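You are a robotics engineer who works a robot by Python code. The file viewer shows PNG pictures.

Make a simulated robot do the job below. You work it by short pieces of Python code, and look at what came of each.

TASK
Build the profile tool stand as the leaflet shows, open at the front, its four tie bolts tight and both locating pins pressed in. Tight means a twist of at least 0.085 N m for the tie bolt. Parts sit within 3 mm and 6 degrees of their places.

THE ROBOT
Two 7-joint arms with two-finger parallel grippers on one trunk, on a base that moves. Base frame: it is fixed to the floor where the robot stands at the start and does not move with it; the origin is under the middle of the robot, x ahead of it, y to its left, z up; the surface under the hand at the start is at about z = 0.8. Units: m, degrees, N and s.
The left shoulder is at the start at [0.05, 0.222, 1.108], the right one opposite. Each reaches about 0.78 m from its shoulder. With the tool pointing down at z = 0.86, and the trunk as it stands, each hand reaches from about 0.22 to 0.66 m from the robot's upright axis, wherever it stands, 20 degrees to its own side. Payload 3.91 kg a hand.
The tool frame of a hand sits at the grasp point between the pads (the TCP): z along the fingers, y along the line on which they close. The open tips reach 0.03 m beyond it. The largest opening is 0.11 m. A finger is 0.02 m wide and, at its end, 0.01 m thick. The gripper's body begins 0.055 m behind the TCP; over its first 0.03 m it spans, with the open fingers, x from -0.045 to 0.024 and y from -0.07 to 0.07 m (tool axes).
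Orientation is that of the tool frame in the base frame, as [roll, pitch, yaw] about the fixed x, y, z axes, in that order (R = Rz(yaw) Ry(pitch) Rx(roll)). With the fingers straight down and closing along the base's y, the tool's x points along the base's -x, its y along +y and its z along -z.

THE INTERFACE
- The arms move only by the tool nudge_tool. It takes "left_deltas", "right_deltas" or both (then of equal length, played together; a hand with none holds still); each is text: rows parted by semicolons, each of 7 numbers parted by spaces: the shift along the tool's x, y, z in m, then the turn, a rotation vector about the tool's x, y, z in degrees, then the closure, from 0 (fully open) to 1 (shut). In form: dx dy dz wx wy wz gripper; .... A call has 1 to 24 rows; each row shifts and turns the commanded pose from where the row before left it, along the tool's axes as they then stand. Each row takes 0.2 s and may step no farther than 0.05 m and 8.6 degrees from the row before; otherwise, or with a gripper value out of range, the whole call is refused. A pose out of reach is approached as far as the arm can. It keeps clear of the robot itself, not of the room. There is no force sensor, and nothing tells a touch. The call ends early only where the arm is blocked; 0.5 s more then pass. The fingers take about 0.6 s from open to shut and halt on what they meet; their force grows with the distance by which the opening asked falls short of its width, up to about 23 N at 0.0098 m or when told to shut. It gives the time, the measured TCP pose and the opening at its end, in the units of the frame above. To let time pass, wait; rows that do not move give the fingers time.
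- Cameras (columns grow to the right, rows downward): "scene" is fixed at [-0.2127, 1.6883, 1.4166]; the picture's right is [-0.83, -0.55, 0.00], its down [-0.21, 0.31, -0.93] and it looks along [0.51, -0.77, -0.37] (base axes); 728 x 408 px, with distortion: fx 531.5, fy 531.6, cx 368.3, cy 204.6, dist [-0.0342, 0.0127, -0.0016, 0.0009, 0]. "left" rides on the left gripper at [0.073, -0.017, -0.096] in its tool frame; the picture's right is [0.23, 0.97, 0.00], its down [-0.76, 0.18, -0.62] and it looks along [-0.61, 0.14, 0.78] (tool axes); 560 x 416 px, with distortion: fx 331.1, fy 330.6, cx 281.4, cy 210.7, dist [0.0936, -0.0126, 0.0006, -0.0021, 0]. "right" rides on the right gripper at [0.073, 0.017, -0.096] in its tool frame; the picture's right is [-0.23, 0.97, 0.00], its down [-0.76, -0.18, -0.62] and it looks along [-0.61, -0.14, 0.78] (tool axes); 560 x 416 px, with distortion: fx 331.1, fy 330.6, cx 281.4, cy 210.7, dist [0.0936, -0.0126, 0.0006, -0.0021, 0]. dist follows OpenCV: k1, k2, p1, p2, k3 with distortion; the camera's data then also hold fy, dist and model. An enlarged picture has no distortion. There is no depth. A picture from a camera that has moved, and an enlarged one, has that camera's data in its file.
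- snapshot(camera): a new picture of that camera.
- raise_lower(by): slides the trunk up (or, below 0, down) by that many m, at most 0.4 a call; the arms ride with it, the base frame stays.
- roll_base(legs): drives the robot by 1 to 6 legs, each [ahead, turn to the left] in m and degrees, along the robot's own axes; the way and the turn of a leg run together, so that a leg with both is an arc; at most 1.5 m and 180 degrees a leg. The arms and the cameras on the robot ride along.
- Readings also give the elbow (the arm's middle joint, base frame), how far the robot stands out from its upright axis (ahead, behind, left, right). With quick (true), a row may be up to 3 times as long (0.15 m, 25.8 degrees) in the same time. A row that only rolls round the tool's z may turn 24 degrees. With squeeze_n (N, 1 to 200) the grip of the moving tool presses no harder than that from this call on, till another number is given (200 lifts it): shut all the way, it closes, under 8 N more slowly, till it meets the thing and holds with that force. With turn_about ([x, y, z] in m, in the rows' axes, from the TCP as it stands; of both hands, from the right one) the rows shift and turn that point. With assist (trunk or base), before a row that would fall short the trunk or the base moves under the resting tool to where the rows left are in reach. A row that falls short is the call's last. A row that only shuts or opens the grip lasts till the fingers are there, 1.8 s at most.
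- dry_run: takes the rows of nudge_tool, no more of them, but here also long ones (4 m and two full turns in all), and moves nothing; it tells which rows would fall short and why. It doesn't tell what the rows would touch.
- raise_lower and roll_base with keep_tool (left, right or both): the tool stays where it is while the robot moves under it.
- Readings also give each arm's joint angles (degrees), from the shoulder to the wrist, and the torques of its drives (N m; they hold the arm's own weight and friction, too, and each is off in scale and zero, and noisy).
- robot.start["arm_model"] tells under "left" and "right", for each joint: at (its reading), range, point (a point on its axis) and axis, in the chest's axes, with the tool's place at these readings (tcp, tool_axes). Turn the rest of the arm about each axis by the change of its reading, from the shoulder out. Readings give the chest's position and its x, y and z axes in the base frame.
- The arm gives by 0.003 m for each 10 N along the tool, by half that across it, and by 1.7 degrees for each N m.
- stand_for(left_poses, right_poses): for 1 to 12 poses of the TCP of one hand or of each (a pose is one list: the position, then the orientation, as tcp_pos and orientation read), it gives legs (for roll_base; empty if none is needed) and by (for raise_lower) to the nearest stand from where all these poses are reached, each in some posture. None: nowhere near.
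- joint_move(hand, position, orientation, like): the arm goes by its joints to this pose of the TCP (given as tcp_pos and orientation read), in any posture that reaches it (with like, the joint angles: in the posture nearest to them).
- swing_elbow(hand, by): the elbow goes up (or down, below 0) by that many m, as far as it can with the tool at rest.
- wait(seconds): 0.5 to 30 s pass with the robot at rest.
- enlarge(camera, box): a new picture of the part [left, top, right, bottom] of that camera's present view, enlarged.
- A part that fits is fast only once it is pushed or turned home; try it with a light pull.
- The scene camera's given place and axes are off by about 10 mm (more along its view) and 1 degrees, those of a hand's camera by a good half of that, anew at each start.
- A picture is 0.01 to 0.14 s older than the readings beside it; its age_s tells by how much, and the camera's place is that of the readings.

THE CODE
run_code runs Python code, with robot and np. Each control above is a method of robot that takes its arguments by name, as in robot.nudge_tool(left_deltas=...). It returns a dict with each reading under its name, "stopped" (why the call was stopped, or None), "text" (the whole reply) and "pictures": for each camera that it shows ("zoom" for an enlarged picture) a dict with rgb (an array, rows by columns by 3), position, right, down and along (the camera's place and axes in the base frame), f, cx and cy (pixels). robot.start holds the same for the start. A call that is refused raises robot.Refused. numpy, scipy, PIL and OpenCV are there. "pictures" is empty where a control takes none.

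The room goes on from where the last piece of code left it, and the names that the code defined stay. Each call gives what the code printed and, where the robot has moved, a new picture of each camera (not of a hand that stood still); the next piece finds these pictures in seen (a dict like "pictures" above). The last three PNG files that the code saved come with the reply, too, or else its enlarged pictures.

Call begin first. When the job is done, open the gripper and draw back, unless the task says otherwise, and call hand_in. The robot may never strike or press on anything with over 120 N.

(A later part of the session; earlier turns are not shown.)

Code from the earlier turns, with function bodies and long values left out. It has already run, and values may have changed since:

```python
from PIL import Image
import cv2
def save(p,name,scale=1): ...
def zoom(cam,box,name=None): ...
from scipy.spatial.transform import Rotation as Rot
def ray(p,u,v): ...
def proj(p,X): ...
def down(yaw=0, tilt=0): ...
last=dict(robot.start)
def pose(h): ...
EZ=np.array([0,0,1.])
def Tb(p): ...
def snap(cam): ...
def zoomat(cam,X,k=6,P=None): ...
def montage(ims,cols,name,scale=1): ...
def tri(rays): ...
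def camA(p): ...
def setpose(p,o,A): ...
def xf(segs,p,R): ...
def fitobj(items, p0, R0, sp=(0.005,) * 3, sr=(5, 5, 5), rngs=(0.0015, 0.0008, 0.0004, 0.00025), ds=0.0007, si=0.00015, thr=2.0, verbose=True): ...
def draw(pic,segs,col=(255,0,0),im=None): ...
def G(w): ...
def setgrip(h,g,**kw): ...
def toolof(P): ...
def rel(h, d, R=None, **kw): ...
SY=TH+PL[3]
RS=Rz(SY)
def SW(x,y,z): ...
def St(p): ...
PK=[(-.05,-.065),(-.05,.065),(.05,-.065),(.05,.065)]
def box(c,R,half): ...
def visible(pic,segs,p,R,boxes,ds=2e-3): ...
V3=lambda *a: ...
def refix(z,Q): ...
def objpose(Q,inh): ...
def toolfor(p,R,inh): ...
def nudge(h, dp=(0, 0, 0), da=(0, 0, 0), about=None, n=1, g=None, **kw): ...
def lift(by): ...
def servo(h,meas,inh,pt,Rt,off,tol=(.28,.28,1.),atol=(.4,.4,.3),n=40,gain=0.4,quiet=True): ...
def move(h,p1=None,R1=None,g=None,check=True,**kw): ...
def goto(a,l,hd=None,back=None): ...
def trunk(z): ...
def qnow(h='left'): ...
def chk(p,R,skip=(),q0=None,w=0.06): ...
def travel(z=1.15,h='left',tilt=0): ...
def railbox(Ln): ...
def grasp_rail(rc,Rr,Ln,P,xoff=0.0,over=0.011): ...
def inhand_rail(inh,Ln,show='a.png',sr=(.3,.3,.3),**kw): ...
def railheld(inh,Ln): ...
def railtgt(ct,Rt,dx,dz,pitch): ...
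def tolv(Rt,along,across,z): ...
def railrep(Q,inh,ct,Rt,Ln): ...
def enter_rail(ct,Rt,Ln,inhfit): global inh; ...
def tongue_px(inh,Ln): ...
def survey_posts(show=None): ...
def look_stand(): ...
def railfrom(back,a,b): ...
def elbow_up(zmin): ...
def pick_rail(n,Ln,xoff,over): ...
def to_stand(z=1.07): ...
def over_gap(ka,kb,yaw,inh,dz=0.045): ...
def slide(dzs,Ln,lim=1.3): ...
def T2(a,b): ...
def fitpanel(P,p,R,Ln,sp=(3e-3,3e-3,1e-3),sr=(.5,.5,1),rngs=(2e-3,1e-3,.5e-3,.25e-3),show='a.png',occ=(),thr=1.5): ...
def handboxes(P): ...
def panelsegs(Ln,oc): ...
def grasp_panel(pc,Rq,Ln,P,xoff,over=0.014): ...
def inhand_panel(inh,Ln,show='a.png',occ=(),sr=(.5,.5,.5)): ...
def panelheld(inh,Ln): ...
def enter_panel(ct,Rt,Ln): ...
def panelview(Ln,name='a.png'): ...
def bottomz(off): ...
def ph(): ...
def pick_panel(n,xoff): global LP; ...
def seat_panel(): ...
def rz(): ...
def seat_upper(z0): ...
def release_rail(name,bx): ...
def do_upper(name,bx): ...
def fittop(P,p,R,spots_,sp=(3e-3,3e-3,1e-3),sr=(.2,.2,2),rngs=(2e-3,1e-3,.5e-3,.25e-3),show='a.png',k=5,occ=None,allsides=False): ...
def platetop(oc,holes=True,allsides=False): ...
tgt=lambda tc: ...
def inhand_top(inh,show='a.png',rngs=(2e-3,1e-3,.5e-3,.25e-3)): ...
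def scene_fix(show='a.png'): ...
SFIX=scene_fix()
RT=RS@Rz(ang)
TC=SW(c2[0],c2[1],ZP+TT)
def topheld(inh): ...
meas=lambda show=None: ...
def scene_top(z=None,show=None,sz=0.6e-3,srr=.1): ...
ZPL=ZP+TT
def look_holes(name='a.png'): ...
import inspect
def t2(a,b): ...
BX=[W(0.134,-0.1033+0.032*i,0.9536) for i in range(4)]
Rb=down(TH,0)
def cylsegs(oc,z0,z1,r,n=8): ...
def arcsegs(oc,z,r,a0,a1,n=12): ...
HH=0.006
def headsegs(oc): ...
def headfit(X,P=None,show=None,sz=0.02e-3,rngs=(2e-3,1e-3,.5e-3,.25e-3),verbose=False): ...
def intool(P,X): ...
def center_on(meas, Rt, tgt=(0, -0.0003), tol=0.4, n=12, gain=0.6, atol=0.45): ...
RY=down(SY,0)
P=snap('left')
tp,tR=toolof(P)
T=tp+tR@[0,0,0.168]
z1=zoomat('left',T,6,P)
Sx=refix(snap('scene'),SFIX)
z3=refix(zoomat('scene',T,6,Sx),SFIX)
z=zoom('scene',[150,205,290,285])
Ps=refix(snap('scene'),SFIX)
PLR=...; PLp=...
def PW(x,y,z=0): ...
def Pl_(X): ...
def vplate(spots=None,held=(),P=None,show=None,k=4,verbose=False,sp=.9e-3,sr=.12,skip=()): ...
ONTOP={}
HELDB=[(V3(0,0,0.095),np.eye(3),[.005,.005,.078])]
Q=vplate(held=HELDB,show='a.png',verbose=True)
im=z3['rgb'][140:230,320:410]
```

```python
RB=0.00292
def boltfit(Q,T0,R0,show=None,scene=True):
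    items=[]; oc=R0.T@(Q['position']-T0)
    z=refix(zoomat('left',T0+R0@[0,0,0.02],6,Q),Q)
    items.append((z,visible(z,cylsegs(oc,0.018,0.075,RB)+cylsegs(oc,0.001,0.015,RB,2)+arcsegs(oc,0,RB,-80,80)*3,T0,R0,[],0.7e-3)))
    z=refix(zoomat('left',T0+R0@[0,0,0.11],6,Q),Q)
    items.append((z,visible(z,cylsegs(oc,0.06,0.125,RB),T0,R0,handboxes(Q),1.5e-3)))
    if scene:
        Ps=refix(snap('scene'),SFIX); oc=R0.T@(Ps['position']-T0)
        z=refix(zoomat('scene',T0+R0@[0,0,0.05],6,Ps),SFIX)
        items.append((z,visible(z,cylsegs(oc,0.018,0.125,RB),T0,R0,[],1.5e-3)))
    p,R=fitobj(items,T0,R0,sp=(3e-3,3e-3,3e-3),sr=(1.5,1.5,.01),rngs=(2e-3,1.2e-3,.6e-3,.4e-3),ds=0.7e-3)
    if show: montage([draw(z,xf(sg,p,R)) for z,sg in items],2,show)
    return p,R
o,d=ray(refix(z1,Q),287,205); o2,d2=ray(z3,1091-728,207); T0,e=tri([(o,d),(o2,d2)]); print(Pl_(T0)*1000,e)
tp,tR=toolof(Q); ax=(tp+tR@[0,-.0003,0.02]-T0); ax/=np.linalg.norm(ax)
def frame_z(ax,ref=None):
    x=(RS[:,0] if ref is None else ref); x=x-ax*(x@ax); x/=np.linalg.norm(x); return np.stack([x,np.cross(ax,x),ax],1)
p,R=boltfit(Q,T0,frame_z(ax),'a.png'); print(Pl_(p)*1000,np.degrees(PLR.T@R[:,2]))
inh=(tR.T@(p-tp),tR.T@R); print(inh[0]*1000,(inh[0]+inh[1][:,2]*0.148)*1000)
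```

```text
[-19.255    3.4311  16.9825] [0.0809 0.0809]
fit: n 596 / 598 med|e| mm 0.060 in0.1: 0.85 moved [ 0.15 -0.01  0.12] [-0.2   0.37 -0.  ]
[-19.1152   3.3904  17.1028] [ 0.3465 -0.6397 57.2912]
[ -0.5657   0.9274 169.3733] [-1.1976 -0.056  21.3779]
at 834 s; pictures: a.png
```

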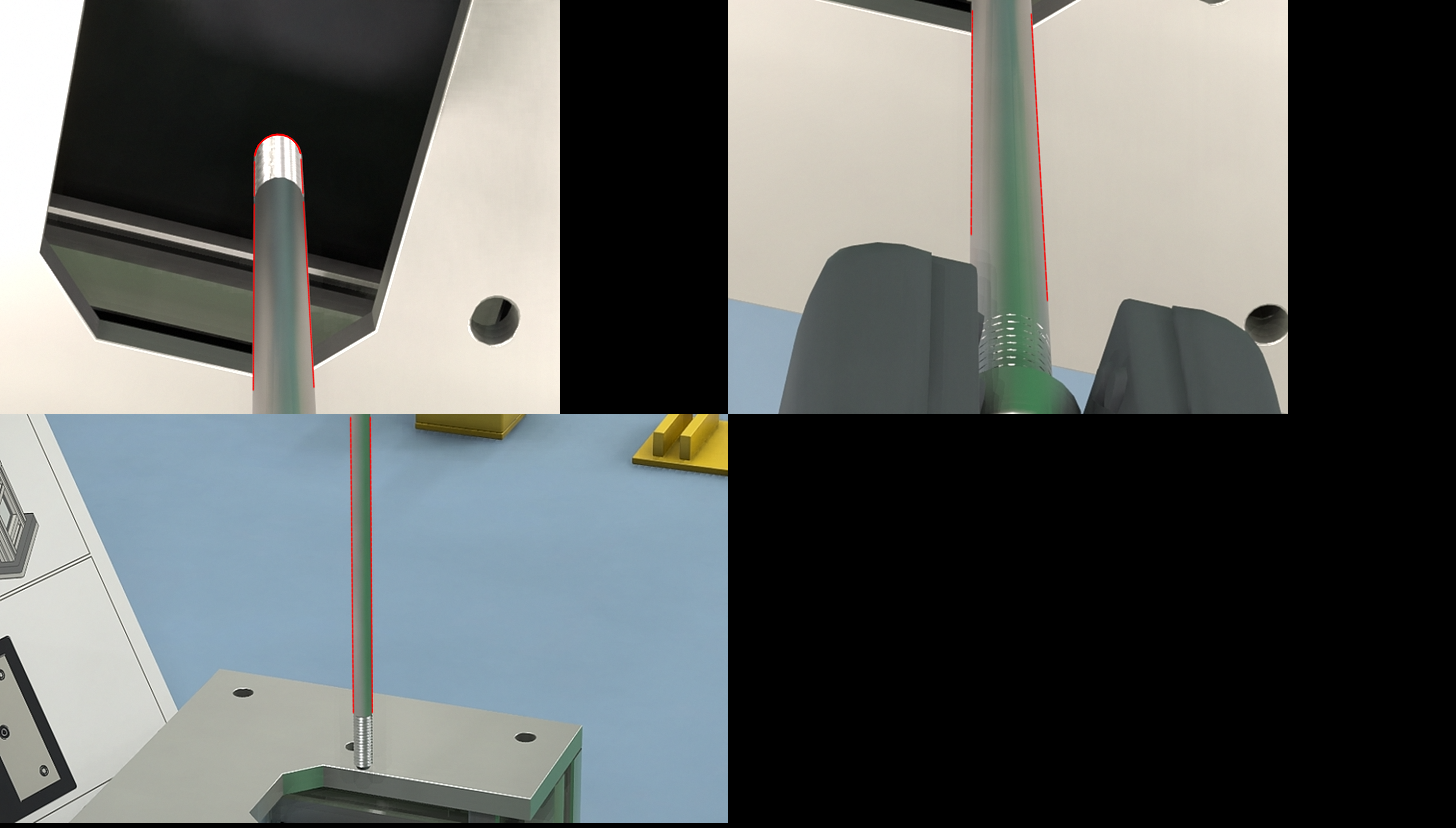

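```python
RV=frame_z(EZ)
def bolt_to(k,h,d=(0,0),tol=(.25,.25,1.2),atol=(.3,.3,3),n=30,quiet=True):
    pt=PW(PK[k][0]+d[0]/1000,PK[k][1]+d[1]/1000,h)
    return servo('left',lambda: vplate(held=HELDB),inh,pt,RV,np.zeros(3),tol=tol,atol=atol,n=n,quiet=quiet)
def bolt_show(Q=None,name='a.png'):
    Q=vplate(held=HELDB) if Q is None else Q; p,R=objpose(Q,inh); ax=R[:,2]
    X=p+ax*((PLp[2]-p[2])/ax[2])
    z=refix(zoomat('left',X,6,Q),Q); Ps=refix(snap('scene'),SFIX); z2=refix(zoomat('scene',X,6,Ps),SFIX)
    out=[]
    for zz,hw in((z,70),(z2,45)):
        u,v=proj(zz,X+[0,0,0.002])[0].round().astype(int); im=cv2.copyMakeBorder(zz['rgb'].astype(np.uint8),100,100,100,100,0)[v+100-hw:v+100+hw,u+100-hw:u+100+hw]
        out.append(cv2.resize(im,(540,540),interpolation=cv2.INTER_CUBIC))
    montage(out,2,name); print('tip',(Pl_(p)*1000).round(2),'at plate',(Pl_(X)*1000).round(2),'head',(Pl_(p+ax*.148)*1000).round(2))
k=3
tpt,tRt=toolfor(PW(*PK[k],0.012),RV,inh); move('left',tpt,tRt)
okk,Q=bolt_to(k,0.004,(-0.05,0.15),quiet=False); bolt_show(Q)
```

```text
left at [0.3445 1.0242 1.1321] err mm [-1.5 -0.1 -0.5] deg [-0.34  0.07  0.1 ] w 0.0085
[-0.97 -0.54  7.83] [-0.29  0.07 -0.06]
[-0.96 -0.14  0.64] [0.16 0.25 0.  ]
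[-1.11 -0.13  0.66] [ 0.16  0.25 -0.01]
[0.04 0.24 0.49] [ 0.24 -0.21 -0.05]
servo ok 3 [0.04 0.24 0.49] [ 0.24 -0.21 -0.05]
tip [49.99 65.39  4.49] at plate [50.01 65.41 -0.  ] head [ 49.51  64.73 152.49]
at 836 s; pictures: scene, left, a.png
```

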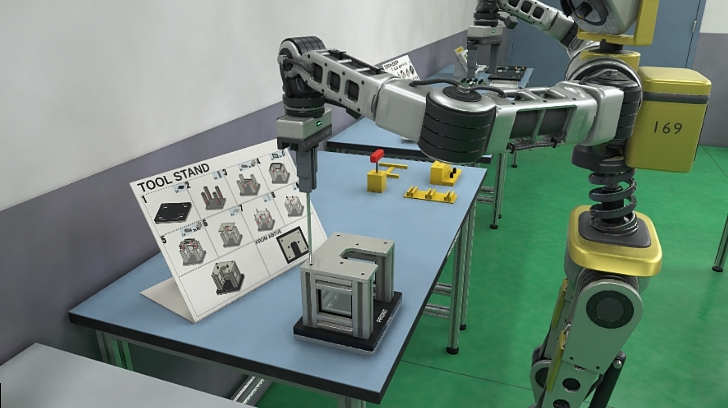

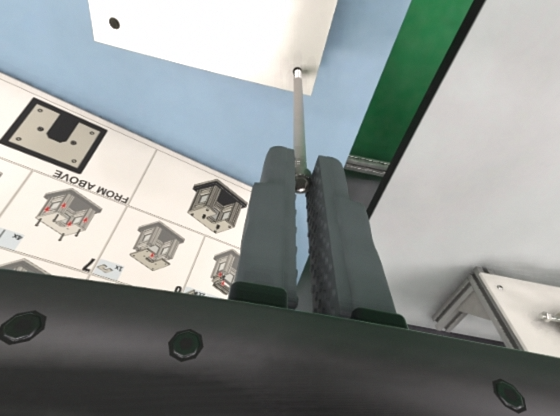

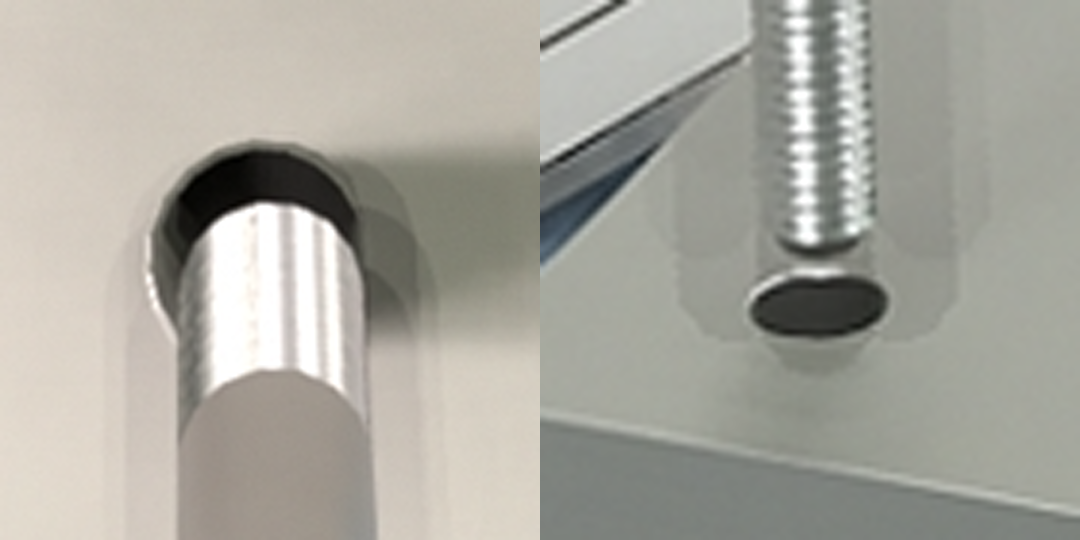

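```python
HBOX=[257,148,350,217]
def headim(): return np.asarray(zoom('left',HBOX)['rgb']).astype(np.uint8)
def slip(ref,im=None):
    im=headim() if im is None else im
    g=lambda a: cv2.Laplacian(cv2.GaussianBlur(cv2.cvtColor(a,cv2.COLOR_RGB2GRAY).astype(np.float32),(0,0),1.5),cv2.CV_32F)
    r=cv2.matchTemplate(g(im),g(ref)[160:275,240:310],cv2.TM_CCOEFF_NORMED); _,m,_,l=cv2.minMaxLoc(r)
    return l[0]-240,l[1]-160,round(m,2)
href=headim(); Image.fromarray(href).save('b.png')
def tq(): return np.array(last['left_joint torques'])
t0=tq()
for d in (0.006,0.005,0.005,0.006):
    lift(-d); Q=vplate(held=HELDB); p,R=objpose(Q,inh); print((Pl_(p)*1000).round(2),slip(href),(tq()-t0).round(1))
bolt_show(Q)
```

```text
[50.   65.49 -0.64] (0, 0, 0.99) [ 0.1 -0.9  0.  -0.2  0.1  0.  -0. ]
[50.21 65.27 -5.96] (0, 0, 0.99) [-0.  -0.3 -0.   0.3  0.  -0.  -0. ]
[ 50.03  65.38 -10.78] (0, 0, 0.99) [ 0.1 -0.8 -0.1 -0.   0.1  0.  -0. ]
[ 50.3   65.25 -17.  ] (0, 0, 0.99) [-0.2 -0.2 -0.2  0.1  0.   0.  -0. ]
tip [ 50.3   65.25 -17.  ] at plate [50.22 65.18 -0.  ] head [ 49.65  64.62 131.  ]
at 839 s; pictures: scene, right, left, b.png, a.png
```

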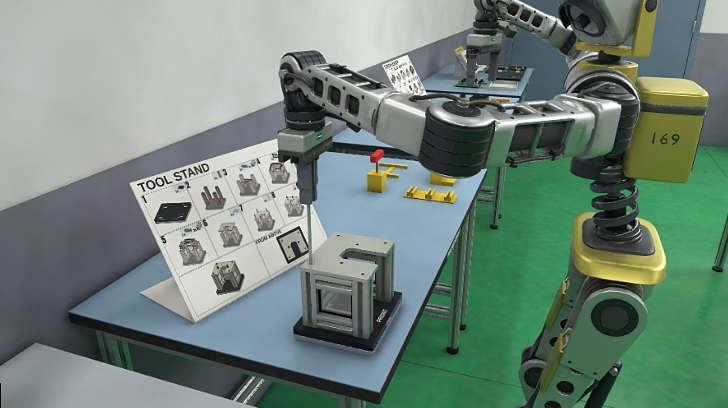

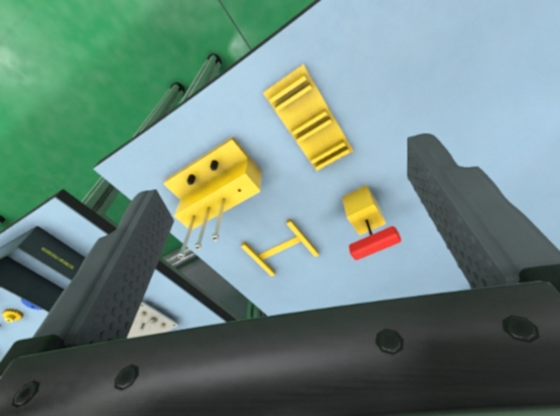

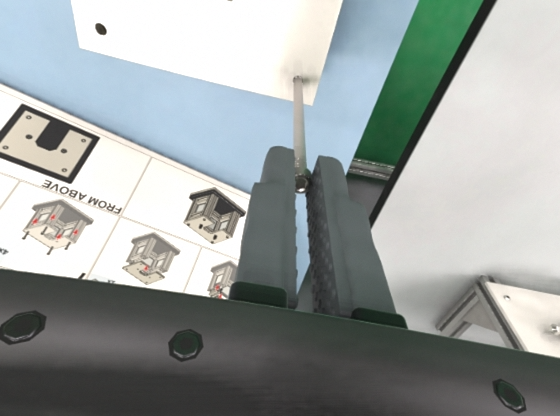

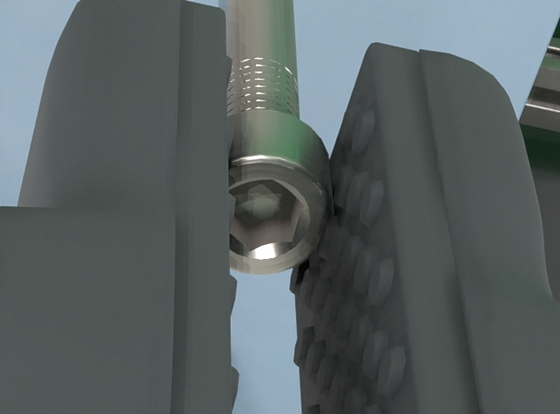

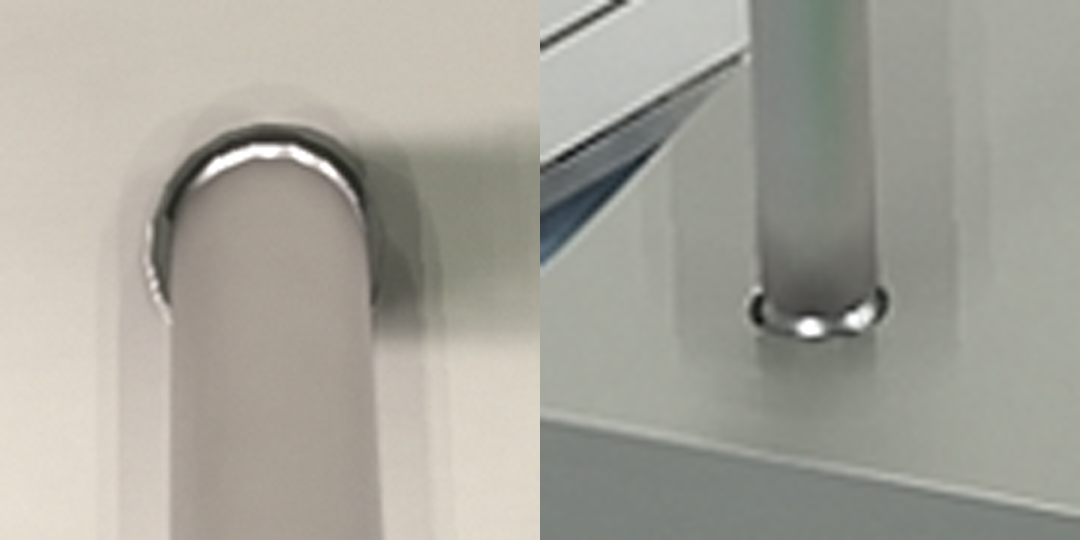

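```python
def head_to(k,d=(0,0),tol=.22,n=25,quiet=True):
    for i in range(n):
        Q=vplate(held=HELDB); p,R=objpose(Q,inh); H=p+R[:,2]*.146; e=Pl_(H)[:2]*1000-np.array(PK[k])*1000-d
        if not quiet: print(e.round(2))
        if np.abs(e).max()<tol: break
        assert np.abs(e).max()<3
        dd=np.sign(e)*np.maximum(np.abs(e)*.4,np.abs(e)-.6); nudge('left',-PLR@V3(*dd,0)/1000)
    print('head',i,e.round(2)); return Q
Q=head_to(3,(0,0.25),quiet=False)
for d in (0.025,0.03,0.03,0.025):
    lift(-d); Q=vplate(held=HELDB); p,R=objpose(Q,inh); s=slip(href); print((Pl_(p)*1000).round(2),(Pl_(p+R[:,2]*.146)*1000).round(2),s,(tq()-t0).round(1))
    if abs(s[1])>4: break
bolt_show(Q)
```

```text
[-0.35 -0.62]
[-0.82  0.15]
[-0.86  0.21]
[-0.36 -0.48]
[-0.39 -0.49]
[ 0.63 -0.31]
[0.26 0.49]
[ 0.62 -0.34]
[0.58 0.6 ]
[0.53 0.59]
[-0.67  0.12]
[-0.64  0.12]
[-0.66  0.14]
[ 0.15 -0.51]
[ 0.13 -0.57]
[ 0.12 -0.6 ]
[0.16 0.38]
[0.13 0.35]
[ 0.22 -0.21]
head 18 [ 0.22 -0.21]
[ 50.61  65.61 -39.19] [ 50.24  65.   106.81] (0, 0, 0.98) [-0.2 -0.6 -0.4 -0.1  0.   0.  -0. ]
[ 50.37  65.93 -68.91] [49.83 65.1  77.09] (0, 0, 0.98) [-0.1 -0.7 -0.2  0.2  0.   0.  -0. ]
[  50.74   66.02 -100.41] [50.33 65.24 45.59] (0, 0, 0.98) [ 0.3 -0.5 -0.2  0.2  0.1 -0.1  0. ]
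[  51.09   65.49 -124.4 ] [50.71 64.85 21.6 ] (0, 0, 0.96) [-0.2 -0.5 -0.4  0.   0.   0.  -0. ]
tip [  51.09   65.49 -124.4 ] at plate [50.76 64.95 -0.  ] head [50.7  64.84 23.6 ]
at 851 s; pictures: scene, right, left, a.png
```

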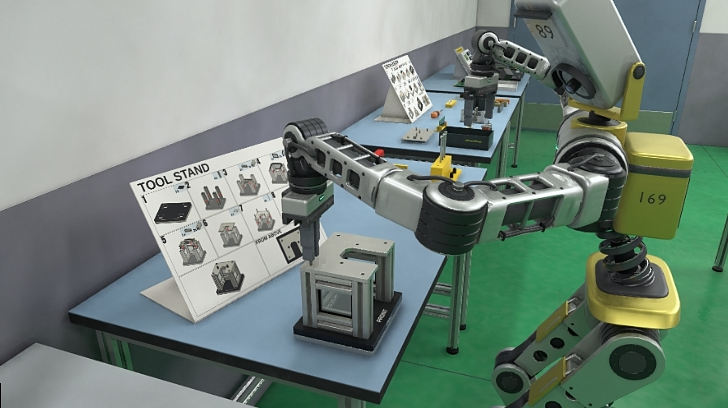

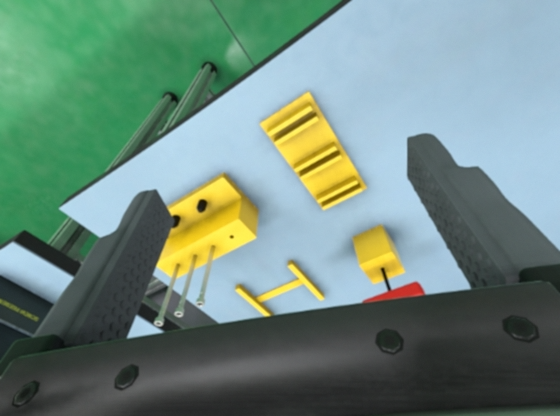

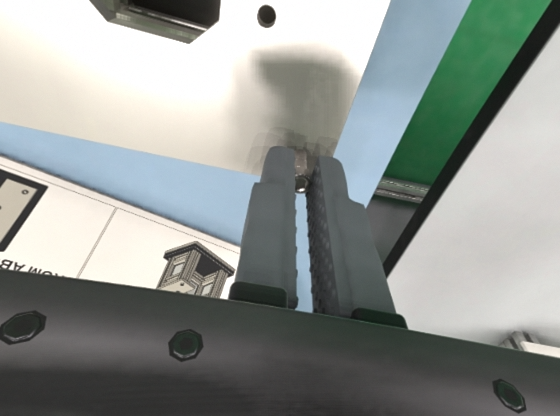

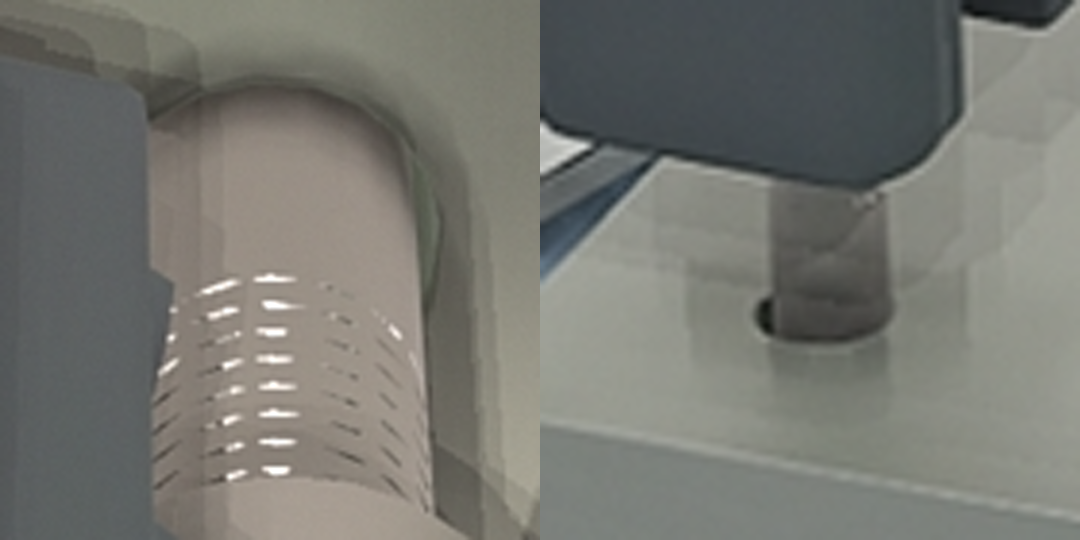

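```python
lift(-0.005); print(slip(href)); lift(-0.005); print(slip(href))
setgrip('left',G(0.018))
lift(0.02)
def plate_scene(upd_=True,show=None):
    global PLp,PLR
    Ps=refix(snap('scene'),SFIX); Ps['fix']=SFIX['fix']; Pl=snap('left'); B=handboxes(Pl); tp,tR=toolof(Pl); B.append(box(tp+tR@[.07,-.017,-.1],tR,[.03,.03,.03]))
    B+=[box(PW(x,y,h/2),PLR,[r,r,h/2]) for x,y,r,h in ONTOP.values()]
    p,R=fittop(Ps,PLp,PLR,[(0,.04),(0,-.04)],sp=(3e-3,3e-3,.02e-3),sr=(.01,.01,.5),rngs=(2e-3,1.2e-3,.8e-3,.5e-3),show=show,k=6,occ=B,allsides=True)
    print('plate',((St(p)-St(TC))*1000).round(2),np.degrees(RS.T@Rot.from_matrix(R@RT.T).as_rotvec()).round(2))
    if upd_: PLp,PLR=p,R
ONTOP['b3']=(*PK[3],.0055,.013)
plate_scene()
def closeup(X,name='a.png',hw=(140,60),ret=False):
    Q=snap('left'); z=zoomat('left',X,6,Q); Ps=refix(snap('scene'),SFIX); z2=refix(zoomat('scene',X,6,Ps),SFIX); out=[]
    for zz,w in zip((z,z2),hw):
        u,v=proj(zz,X)[0].round().astype(int); im=cv2.copyMakeBorder(zz['rgb'].astype(np.uint8),200,200,200,200,0)[max(v+200-w,0):v+200+w,max(u+200-w,0):u+200+w]
        out.append(cv2.resize(im,(540,540),interpolation=cv2.INTER_CUBIC))
    if ret: return out
    montage(out,2,name)
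closeup(PW(*PK[3],0.006))
```

```text
(0, 0, 0.94)
(0, 0, 0.89)
width 0.0185
fit: n 1209 / 1209 med|e| mm 0.049 in0.1: 0.76 moved [-0.06  0.04  0.02] [-0.01 -0.    0.02]
plate [ 0.08 -0.32  0.06] [-0.02 -0.02  0.03]
at 854 s; pictures: scene, right, left, a.png
```

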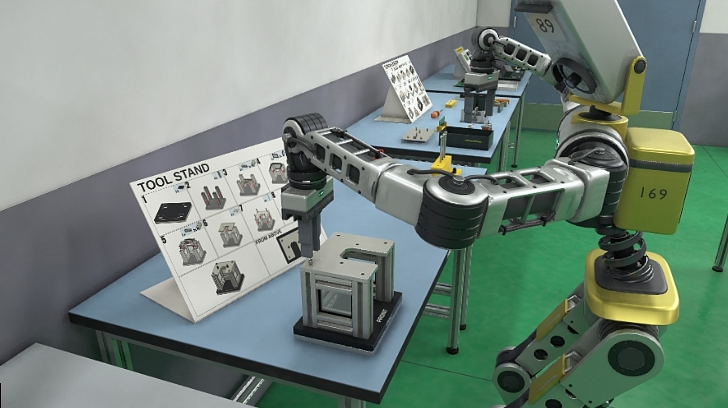

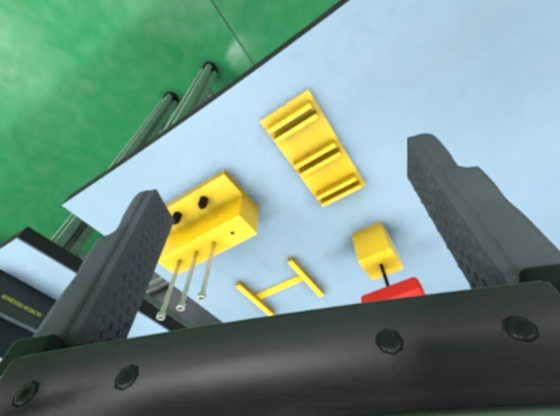

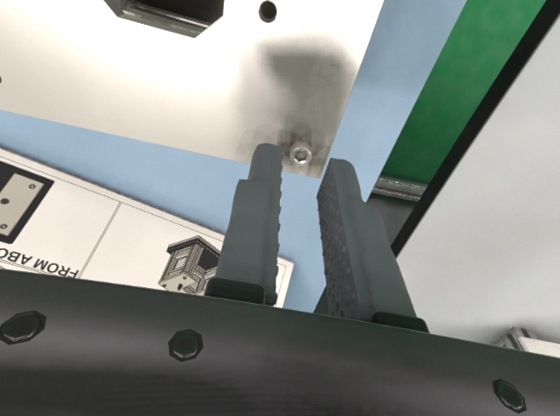

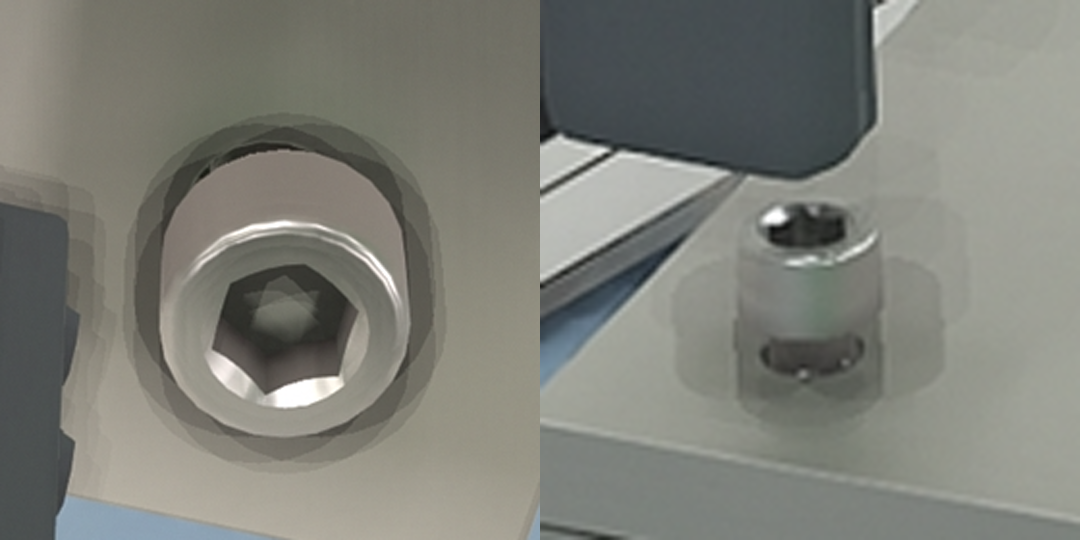

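```python
def to_rack():
    trunk(1.22); travel(1.13); goto(-0.31,0.22,-62)
def pick_bolt(i):
    setgrip('left',G(0.024))
    move('left',BX[i]+[0,0,0.10],Rb,verbose=False)
    elbow_up(last['chest position'][2]-0.02)
    d=last['chest position'][2]-1.15; 
    move('left',BX[i]+[0,0,0.052+d],Rb,verbose=False); lift(-d)
    X,P=headfit(BX[i]); print(Tb(X),intool(P,X)*1000)
    for j in range(8):
        e=intool(P,X)[:2]-[0,-.0002]
        if abs(e[0])<.0009 and abs(e[1])<.0005: break
        nudge('left',Rb@V3(*(np.sign(e)*np.maximum(np.abs(e)*.5,np.abs(e)-.0005)),0)); X,P=headfit(X)
    print(j,intool(P,X)*1000)
    lift(-(intool(P,X)[2]-0.021)); X,P=headfit(X,show='b.png'); e=intool(P,X); print(e*1000)
    assert abs(e[0])<.003 and abs(e[1])<.002
    setgrip('left',G(0.014)); setgrip('left',1.0,squeeze_n=200); assert 0.0075<last['left_width']<0.0095
    lift(0.02); lift(0.05); lift(0.05); rel('left',[0,0,0.07],verbose=False); print(last['left_width'])
to_rack(); print(qnow()); pick_bolt(2)
```

```text
base [-0.3413  0.5669] hd -84.7 reading [-0.0628, 0.5678, -71.1]
base [-0.3122  0.224 ] hd -85.2 reading [0.0453, 0.2436, -71.6]
base [-0.312   0.2243] hd -62.0 reading [0.0485, 0.2403, -48.4]
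[  94.5   60.7  -76.7  110.2   98.3 -105.4   51. ]
width 0.0235
[ 0.1351 -0.0402  0.9536] [ 0.0718 -1.8555 54.3592]
1 [ 0.1665 -0.4193 52.1274]
[ 0.997  -1.0473 20.4668]
width 0.0133
width 0.0087
0.0087
at 878 s; pictures: scene, right, left, b.png
```

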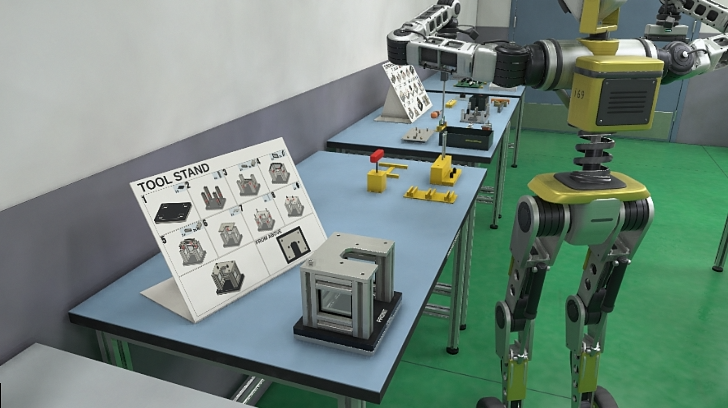

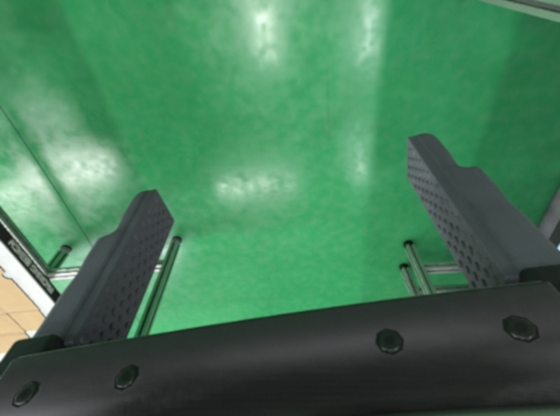

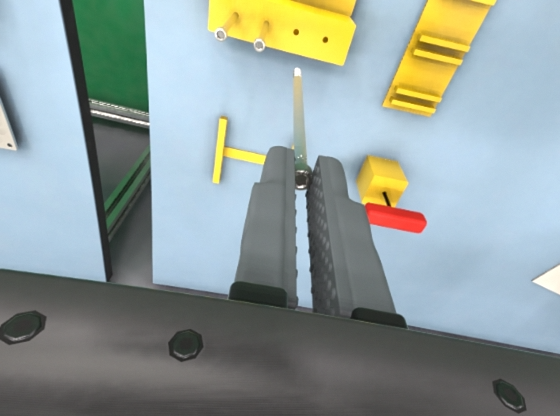

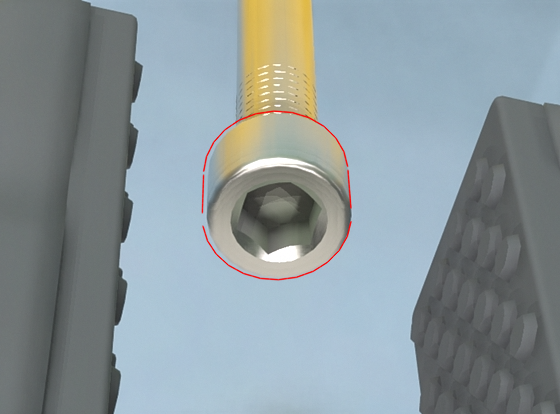

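```python
LB=0.149
def boltfit(Q,T0,R0,show=None):
    items=[]; oc=R0.T@(Q['position']-T0)
    z=refix(zoomat('left',T0+R0@[0,0,0.02],6,Q),Q)
    items.append((z,visible(z,cylsegs(oc,0.018,0.075,RB)+cylsegs(oc,0.001,0.015,RB,2)+arcsegs(oc,0,RB,-80,80)*3,T0,R0,[],0.7e-3)))
    z=refix(zoomat('left',T0+R0@[0,0,0.13],6,Q),Q); up=V3(0,0,LB)
    hs=[(a+up,b+up) for a,b in arcsegs(oc,-0.0004,0.00495,140,220)+arcsegs(oc,-HH,0.00495,-50,50)]
    items.append((z,visible(z,cylsegs(oc,0.06,0.125,RB)+hs*4,T0,R0,handboxes(Q),0.8e-3)))
    Ps=refix(snap('scene'),SFIX); oc=R0.T@(Ps['position']-T0)
    z=refix(zoomat('scene',T0+R0@[0,0,0.05],6,Ps),SFIX)
    items.append((z,visible(z,cylsegs(oc,0.018,0.11,RB),T0,R0,[],1.5e-3)))
    p,R=fitobj(items,T0,R0,sp=(3e-3,3e-3,3e-3),sr=(1.5,1.5,.01),rngs=(2e-3,1.2e-3,.6e-3,.4e-3),ds=0.7e-3)
    if show: montage([draw(z,xf(sg,p,R)) for z,sg in items],2,show)
    return p,R
def measure_bolt():
    global inh,href
    move('left',SW(-0.02,0.0,ZPL+0.185),RY,verbose=False)
    Q=vplate(held=HELDB); tp,tR=toolof(Q)
    p,R=tp+tR@[0.0005,0.0003,0.1695],frame_z(-tR[:,2])
    for j in range(2): p,R=boltfit(Q,p,R,'b.png')
    R=frame_z(R[:,2]); inh=(tR.T@(p-tp),tR.T@R); print('tip',inh[0]*1000,'head',(inh[0]+inh[1][:,2]*LB)*1000)
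    href=headim()
lift(0.0); to_stand(1.175); trunk(1.24); measure_bolt()
k=2
tpt,tRt=toolfor(PW(*PK[k],0.010),RV,inh); move('left',tpt,tRt)
okk,Q=bolt_to(k,0.004,(-0.05,0.3)); bolt_show(Q)
```

```text
base [-0.311   0.2234] hd -85.3 reading [0.0491, 0.239, -71.7]
base [-0.3395  0.5661] hd -84.7 reading [-0.0622, 0.5673, -71.1]
base [-0.3394  0.5656] hd -0.4 reading [-0.0617, 0.569, 13.2]
fit: n 575 / 582 med|e| mm 0.064 in0.1: 0.80 moved [ 0.41  0.13 -1.35] [ 0.11  0.13 -0.  ]
fit: n 574 / 579 med|e| mm 0.067 in0.1: 0.79 moved [-0.02 -0.02 -0.07] [-0.01  0.02  0.  ]
tip [  0.0993   0.318  170.9234] head [-0.2224 -0.0111 21.9241]
left at [0.3772 0.898  1.1327] err mm [-0.8 -0.2  0.5] deg [-0.1   0.1   0.47] w 0.0087
servo ok 6 [ 0.05  0.23 -0.08] [0.1  0.15 0.49]
tip [ 50.   -64.47   3.92] at plate [ 49.99 -64.47  -0.04] head [ 50.45 -64.77 151.92]
at 894 s; pictures: scene, right, left, b.png, a.png
```

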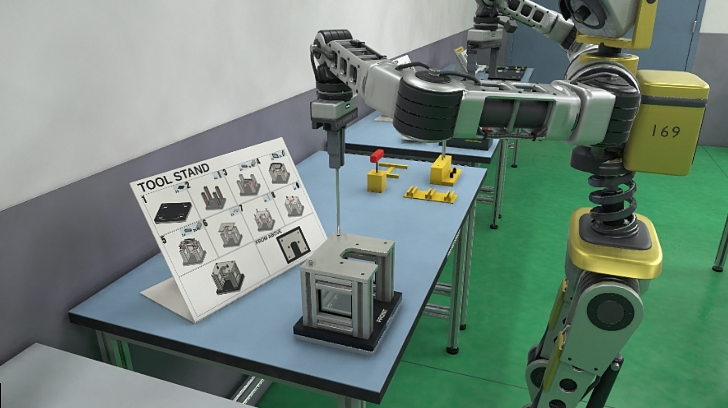

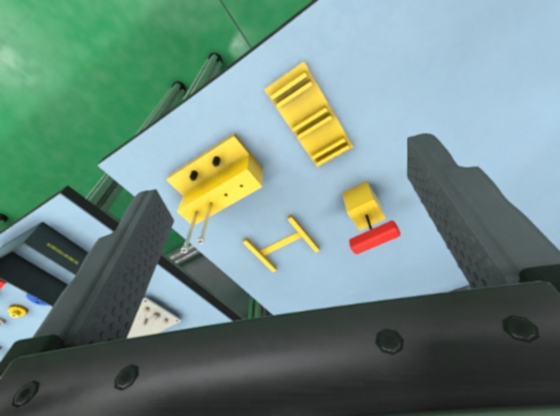

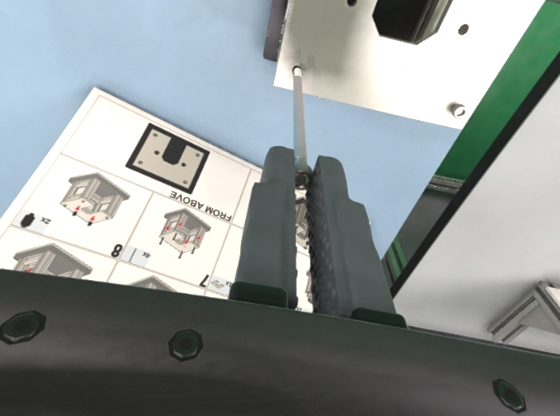

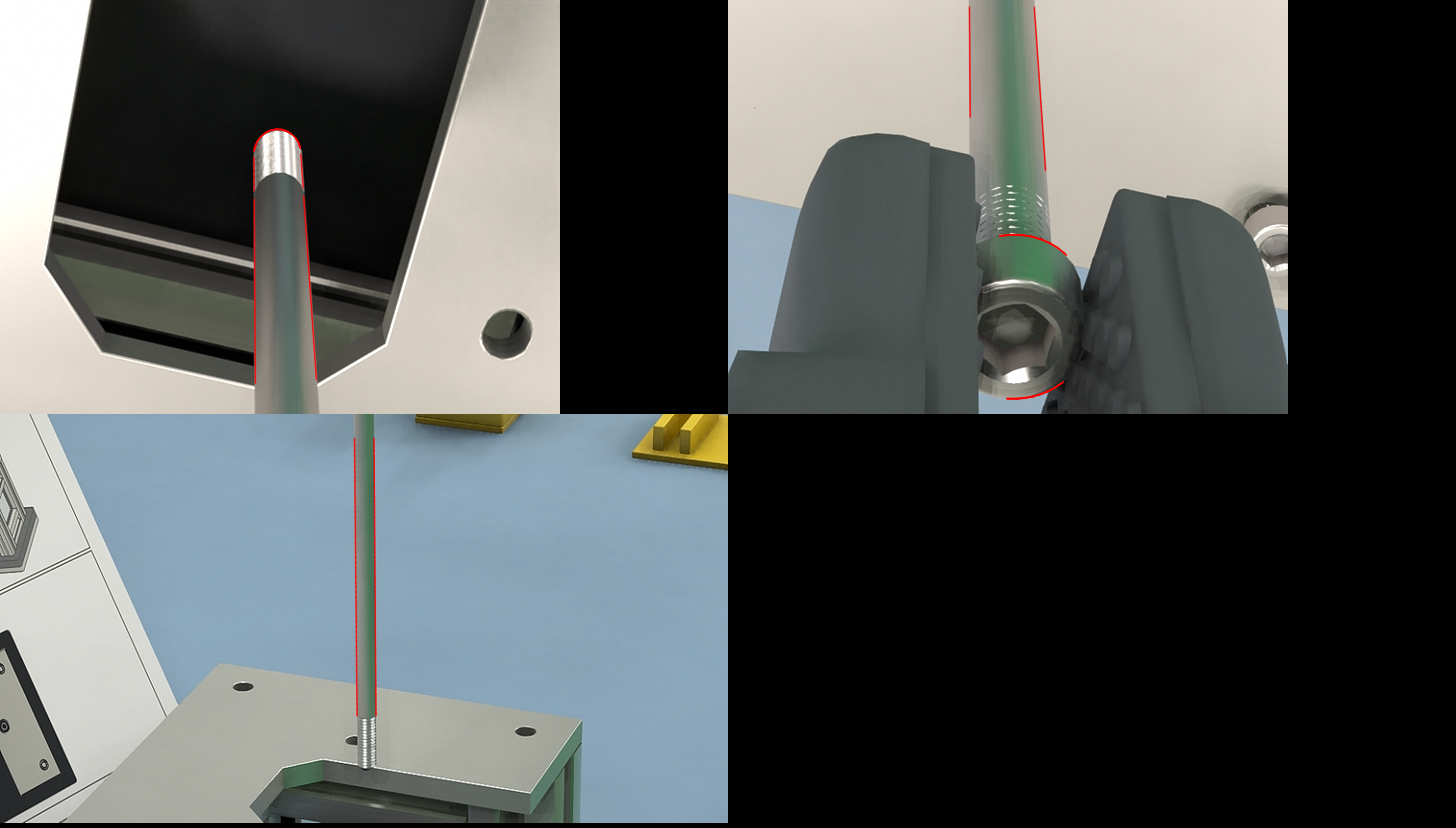

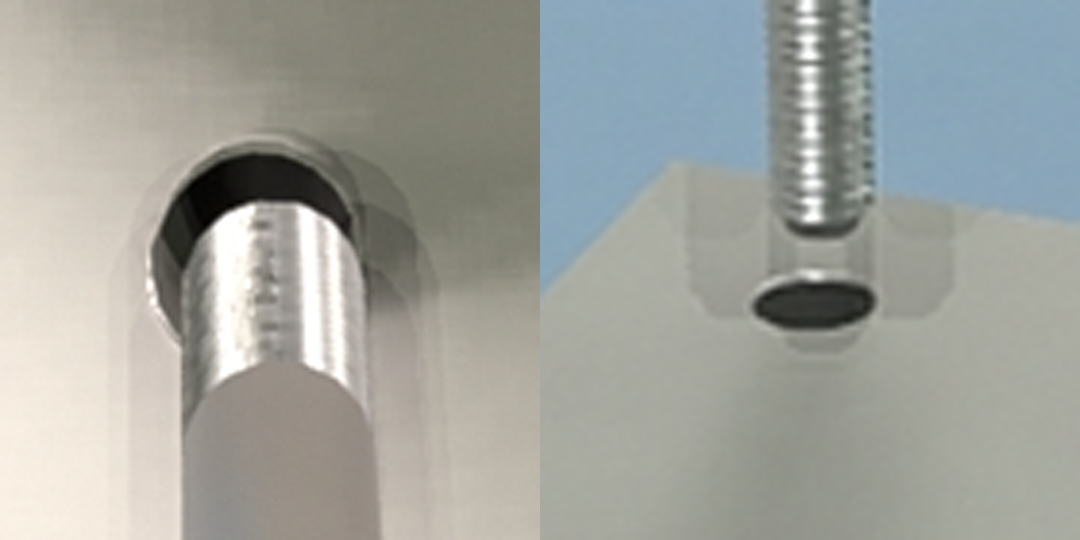

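```python
def descend(steps):
    for d in steps:
        lift(-d); Q=vplate(held=HELDB); p,R=objpose(Q,inh); s=slip(href); print((Pl_(p)*1000).round(2),(Pl_(p+R[:,2]*.146)*1000).round(2),s,(tq()-t0).round(1))
        if abs(s[1])>3 and s[2]>.6: print('slip'); break
    return Q
t0=tq(); Q=descend((0.006,0.005,0.003,0.003,0.005)); bolt_show(Q); plate_scene(False)
```

```text
[ 49.59 -65.08  -0.7 ] [ 50.08 -65.3  145.3 ] (0, 0, 0.63) [-0.   0.6 -0.2  0.2 -0.   0.1  0. ]
[ 49.61 -64.56  -6.04] [ 50.14 -64.69 139.96] (0, 0, 0.66) [ 0.3 -0.2 -0.2 -0.2  0.   0.  -0.1]
[ 49.42 -64.95  -8.05] [ 49.72 -64.9  137.95] (0, 0, 0.68) [ 0.1 -0.3  0.  -0.1  0.  -0.  -0. ]
[ 49.71 -64.53 -11.69] [ 50.11 -64.66 134.31] (0, 0, 0.81) [ 0.  -0.4 -0.2 -0.2  0.   0.  -0. ]
[ 49.02 -64.82 -17.18] [ 49.35 -64.96 128.82] (0, 0, 0.81) [ 0.1 -0.1 -0.2 -0.   0.   0.  -0. ]
tip [ 49.02 -64.82 -17.18] at plate [ 49.06 -64.84  -0.04] head [ 49.35 -64.97 130.82]
fit: n 1275 / 1285 med|e| mm 0.054 in0.1: 0.76 moved [-0.01  0.07  0.02] [-0.   -0.   -0.01]
plate [ 0.09 -0.25  0.08] [-0.02 -0.02  0.02]
at 897 s; pictures: scene, right, left, a.png
```

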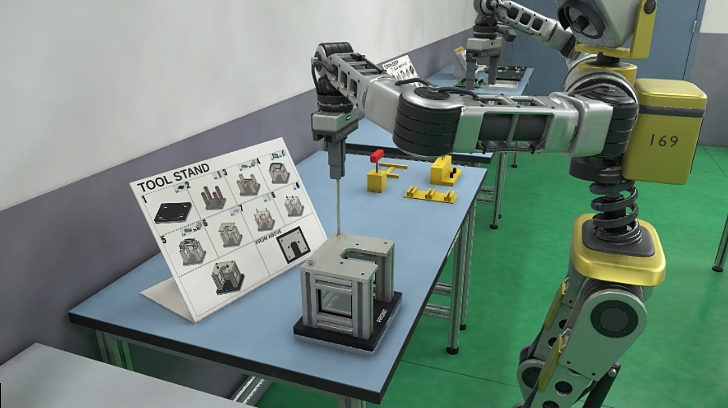

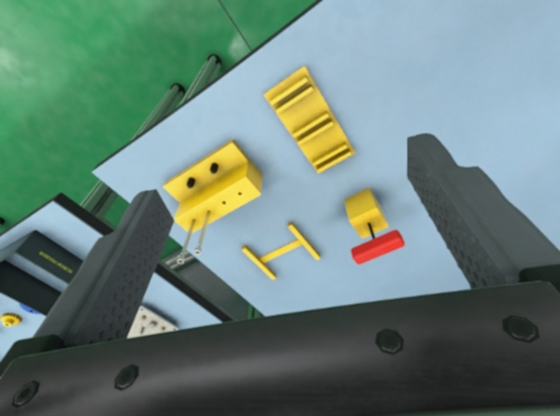

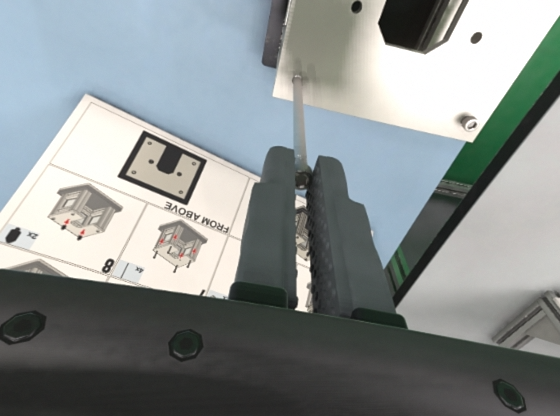

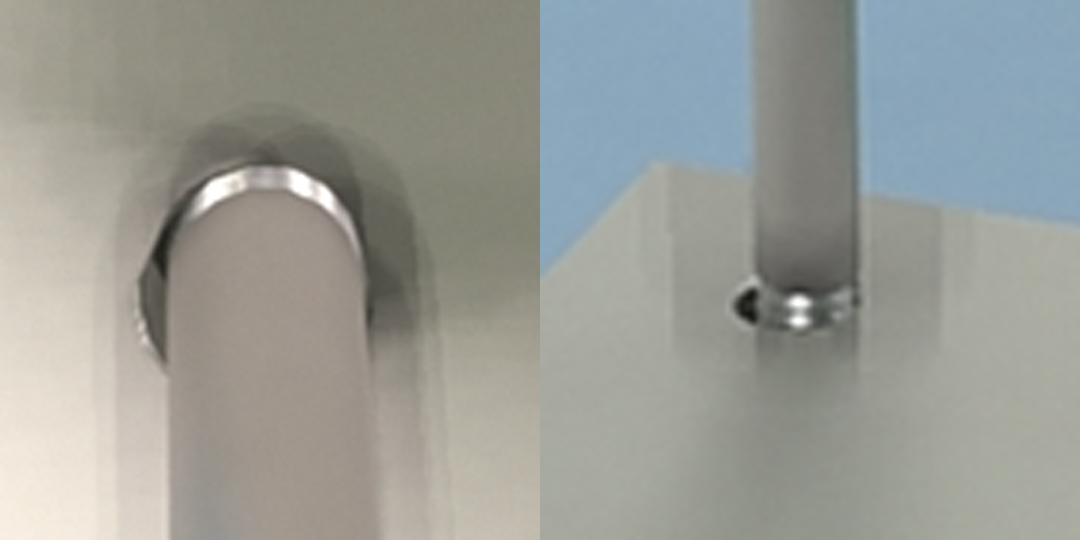

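```python
def finish_bolt(k,d):
    global href
    Q=head_to(k,d,tol=.3); href=headim()
    Q=descend((0.025,0.03,0.03,0.022))
    p,R=objpose(Q,inh); tp,tR=toolof(Q); gap=Pl_(tp)[2]-0.030; print('finger gap',gap*1000)
    lift(-(gap-0.005)/2); lift(-(gap-0.005)/2); print(slip(href))
    setgrip('left',G(0.018)); lift(0.02); ONTOP['b%d'%k]=(*PK[k],.0055,.013); plate_scene(); closeup(PW(*PK[k],0.006))
finish_bolt(2,(0.15,0.3))
```

```text
head 8 [-0.19  0.23]
[ 49.72 -64.02 -42.02] [ 50.09 -63.95 103.98] (0, 0, 0.99) [-0.4 -0.2 -0.4  0.1 -0.1  0.1 -0. ]
[ 49.7  -64.63 -71.21] [ 50.07 -64.75  74.79] (0, 0, 0.98) [-0.3 -0.1 -0.4  0.1 -0.1  0.1 -0. ]
[  50.29  -64.19 -101.4 ] [ 50.33 -64.32  44.6 ] (0, 0, 0.97) [-0.5  0.1 -0.5  0.2 -0.1  0.1  0. ]
[  50.29  -65.33 -125.43] [ 50.85 -65.24  20.57] (0, 0, 0.96) [-0.4  0.5 -0.3  0.1  0.   0.1 -0. ]
finger gap 15.496442646070543
(0, 0, 0.8)
width 0.0183
fit: n 1217 / 1227 med|e| mm 0.064 in0.1: 0.68 moved [-0.07  0.09  0.03] [-0.01 -0.01 -0.03]
plate [ 0.03 -0.22  0.08] [-0.03 -0.03  0.  ]
at 908 s; pictures: scene, right, left, a.png
```

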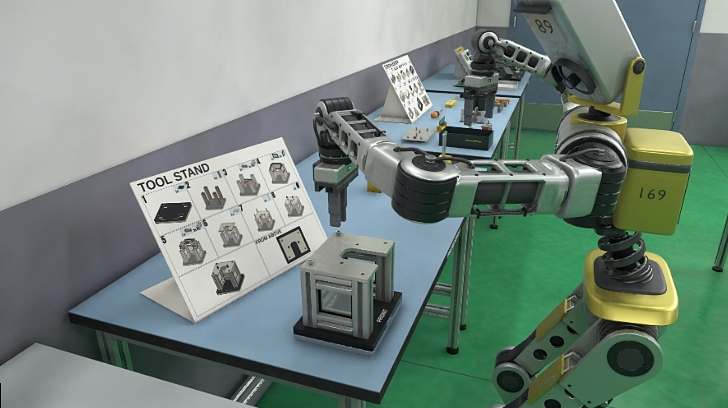

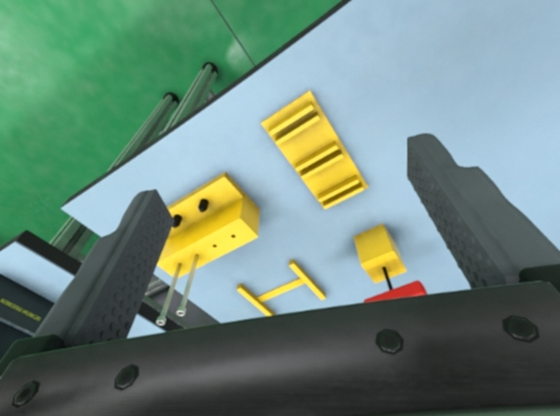

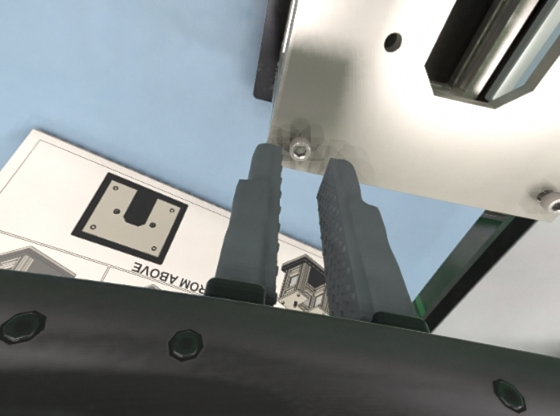

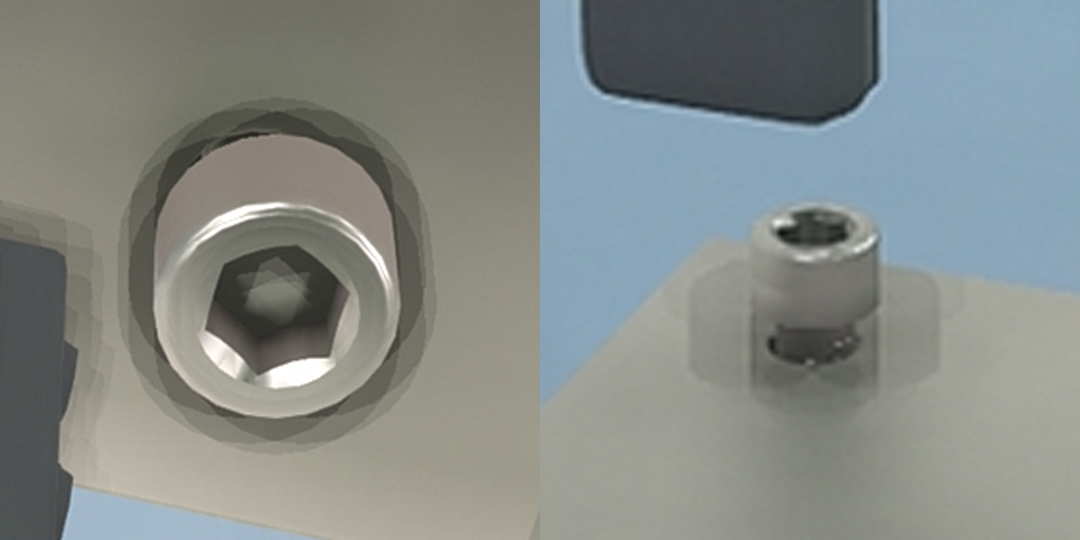

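```python
to_rack(); pick_bolt(1)
to_stand(1.175); trunk(1.24); measure_bolt()
k=0
tpt,tRt=toolfor(PW(*PK[k],0.016),RV,inh); move('left',tpt,tRt)
okk,Q=bolt_to(k,0.004,(0.0,0.2)); bolt_show(Q)
```

```text
base [-0.3395  0.565 ] hd -84.5 reading [-0.063, 0.5686, -70.9]
base [-0.3058  0.2169] hd -84.3 reading [0.0542, 0.2333, -70.7]
base [-0.3057  0.2165] hd -62.0 reading [0.0557, 0.2381, -48.4]
width 0.0235
[ 0.135  -0.0709  0.9536] [-0.7487 -0.9271 54.1738]
7 [-0.3685  0.4267 52.2753]
[-1.5668 -0.8711 22.495 ]
width 0.0135
width 0.0089
0.0089
base [-0.3054  0.2172] hd -84.7 reading [0.0522, 0.2382, -71.1]
base [-0.3408  0.5734] hd -84.8 reading [-0.0624, 0.5758, -71.2]
base [-0.3407  0.5731] hd 0.5 reading [-0.0625, 0.5763, 14.1]
fit: n 398 / 582 med|e| mm 0.043 in0.1: 0.77 moved [ 0.52 -1.48  1.2 ] [-0.14  0.13  0.  ]
fit: n 394 / 566 med|e| mm 0.036 in0.1: 0.78 moved [ 0.02 -0.01  1.  ] [-0.01 -0.01 -0.  ]
tip [  0.3363  -1.2762 167.3061] head [-0.0653 -0.9759 18.3069]
left at [0.2806 0.8742 1.1342] err mm [-0.1 -1.1 -0.4] deg [0.26 0.12 0.06] w 0.0089
too far [ 0.2405  0.0265 12.0865] [ 0.3553 -0.008   0.0594]
tip [-49.75 -64.78  16.09] at plate [-49.76 -64.67  -0.01] head [-49.7  -65.79 164.08]
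at 947 s; pictures: scene, right, left, b.png, a.png
```

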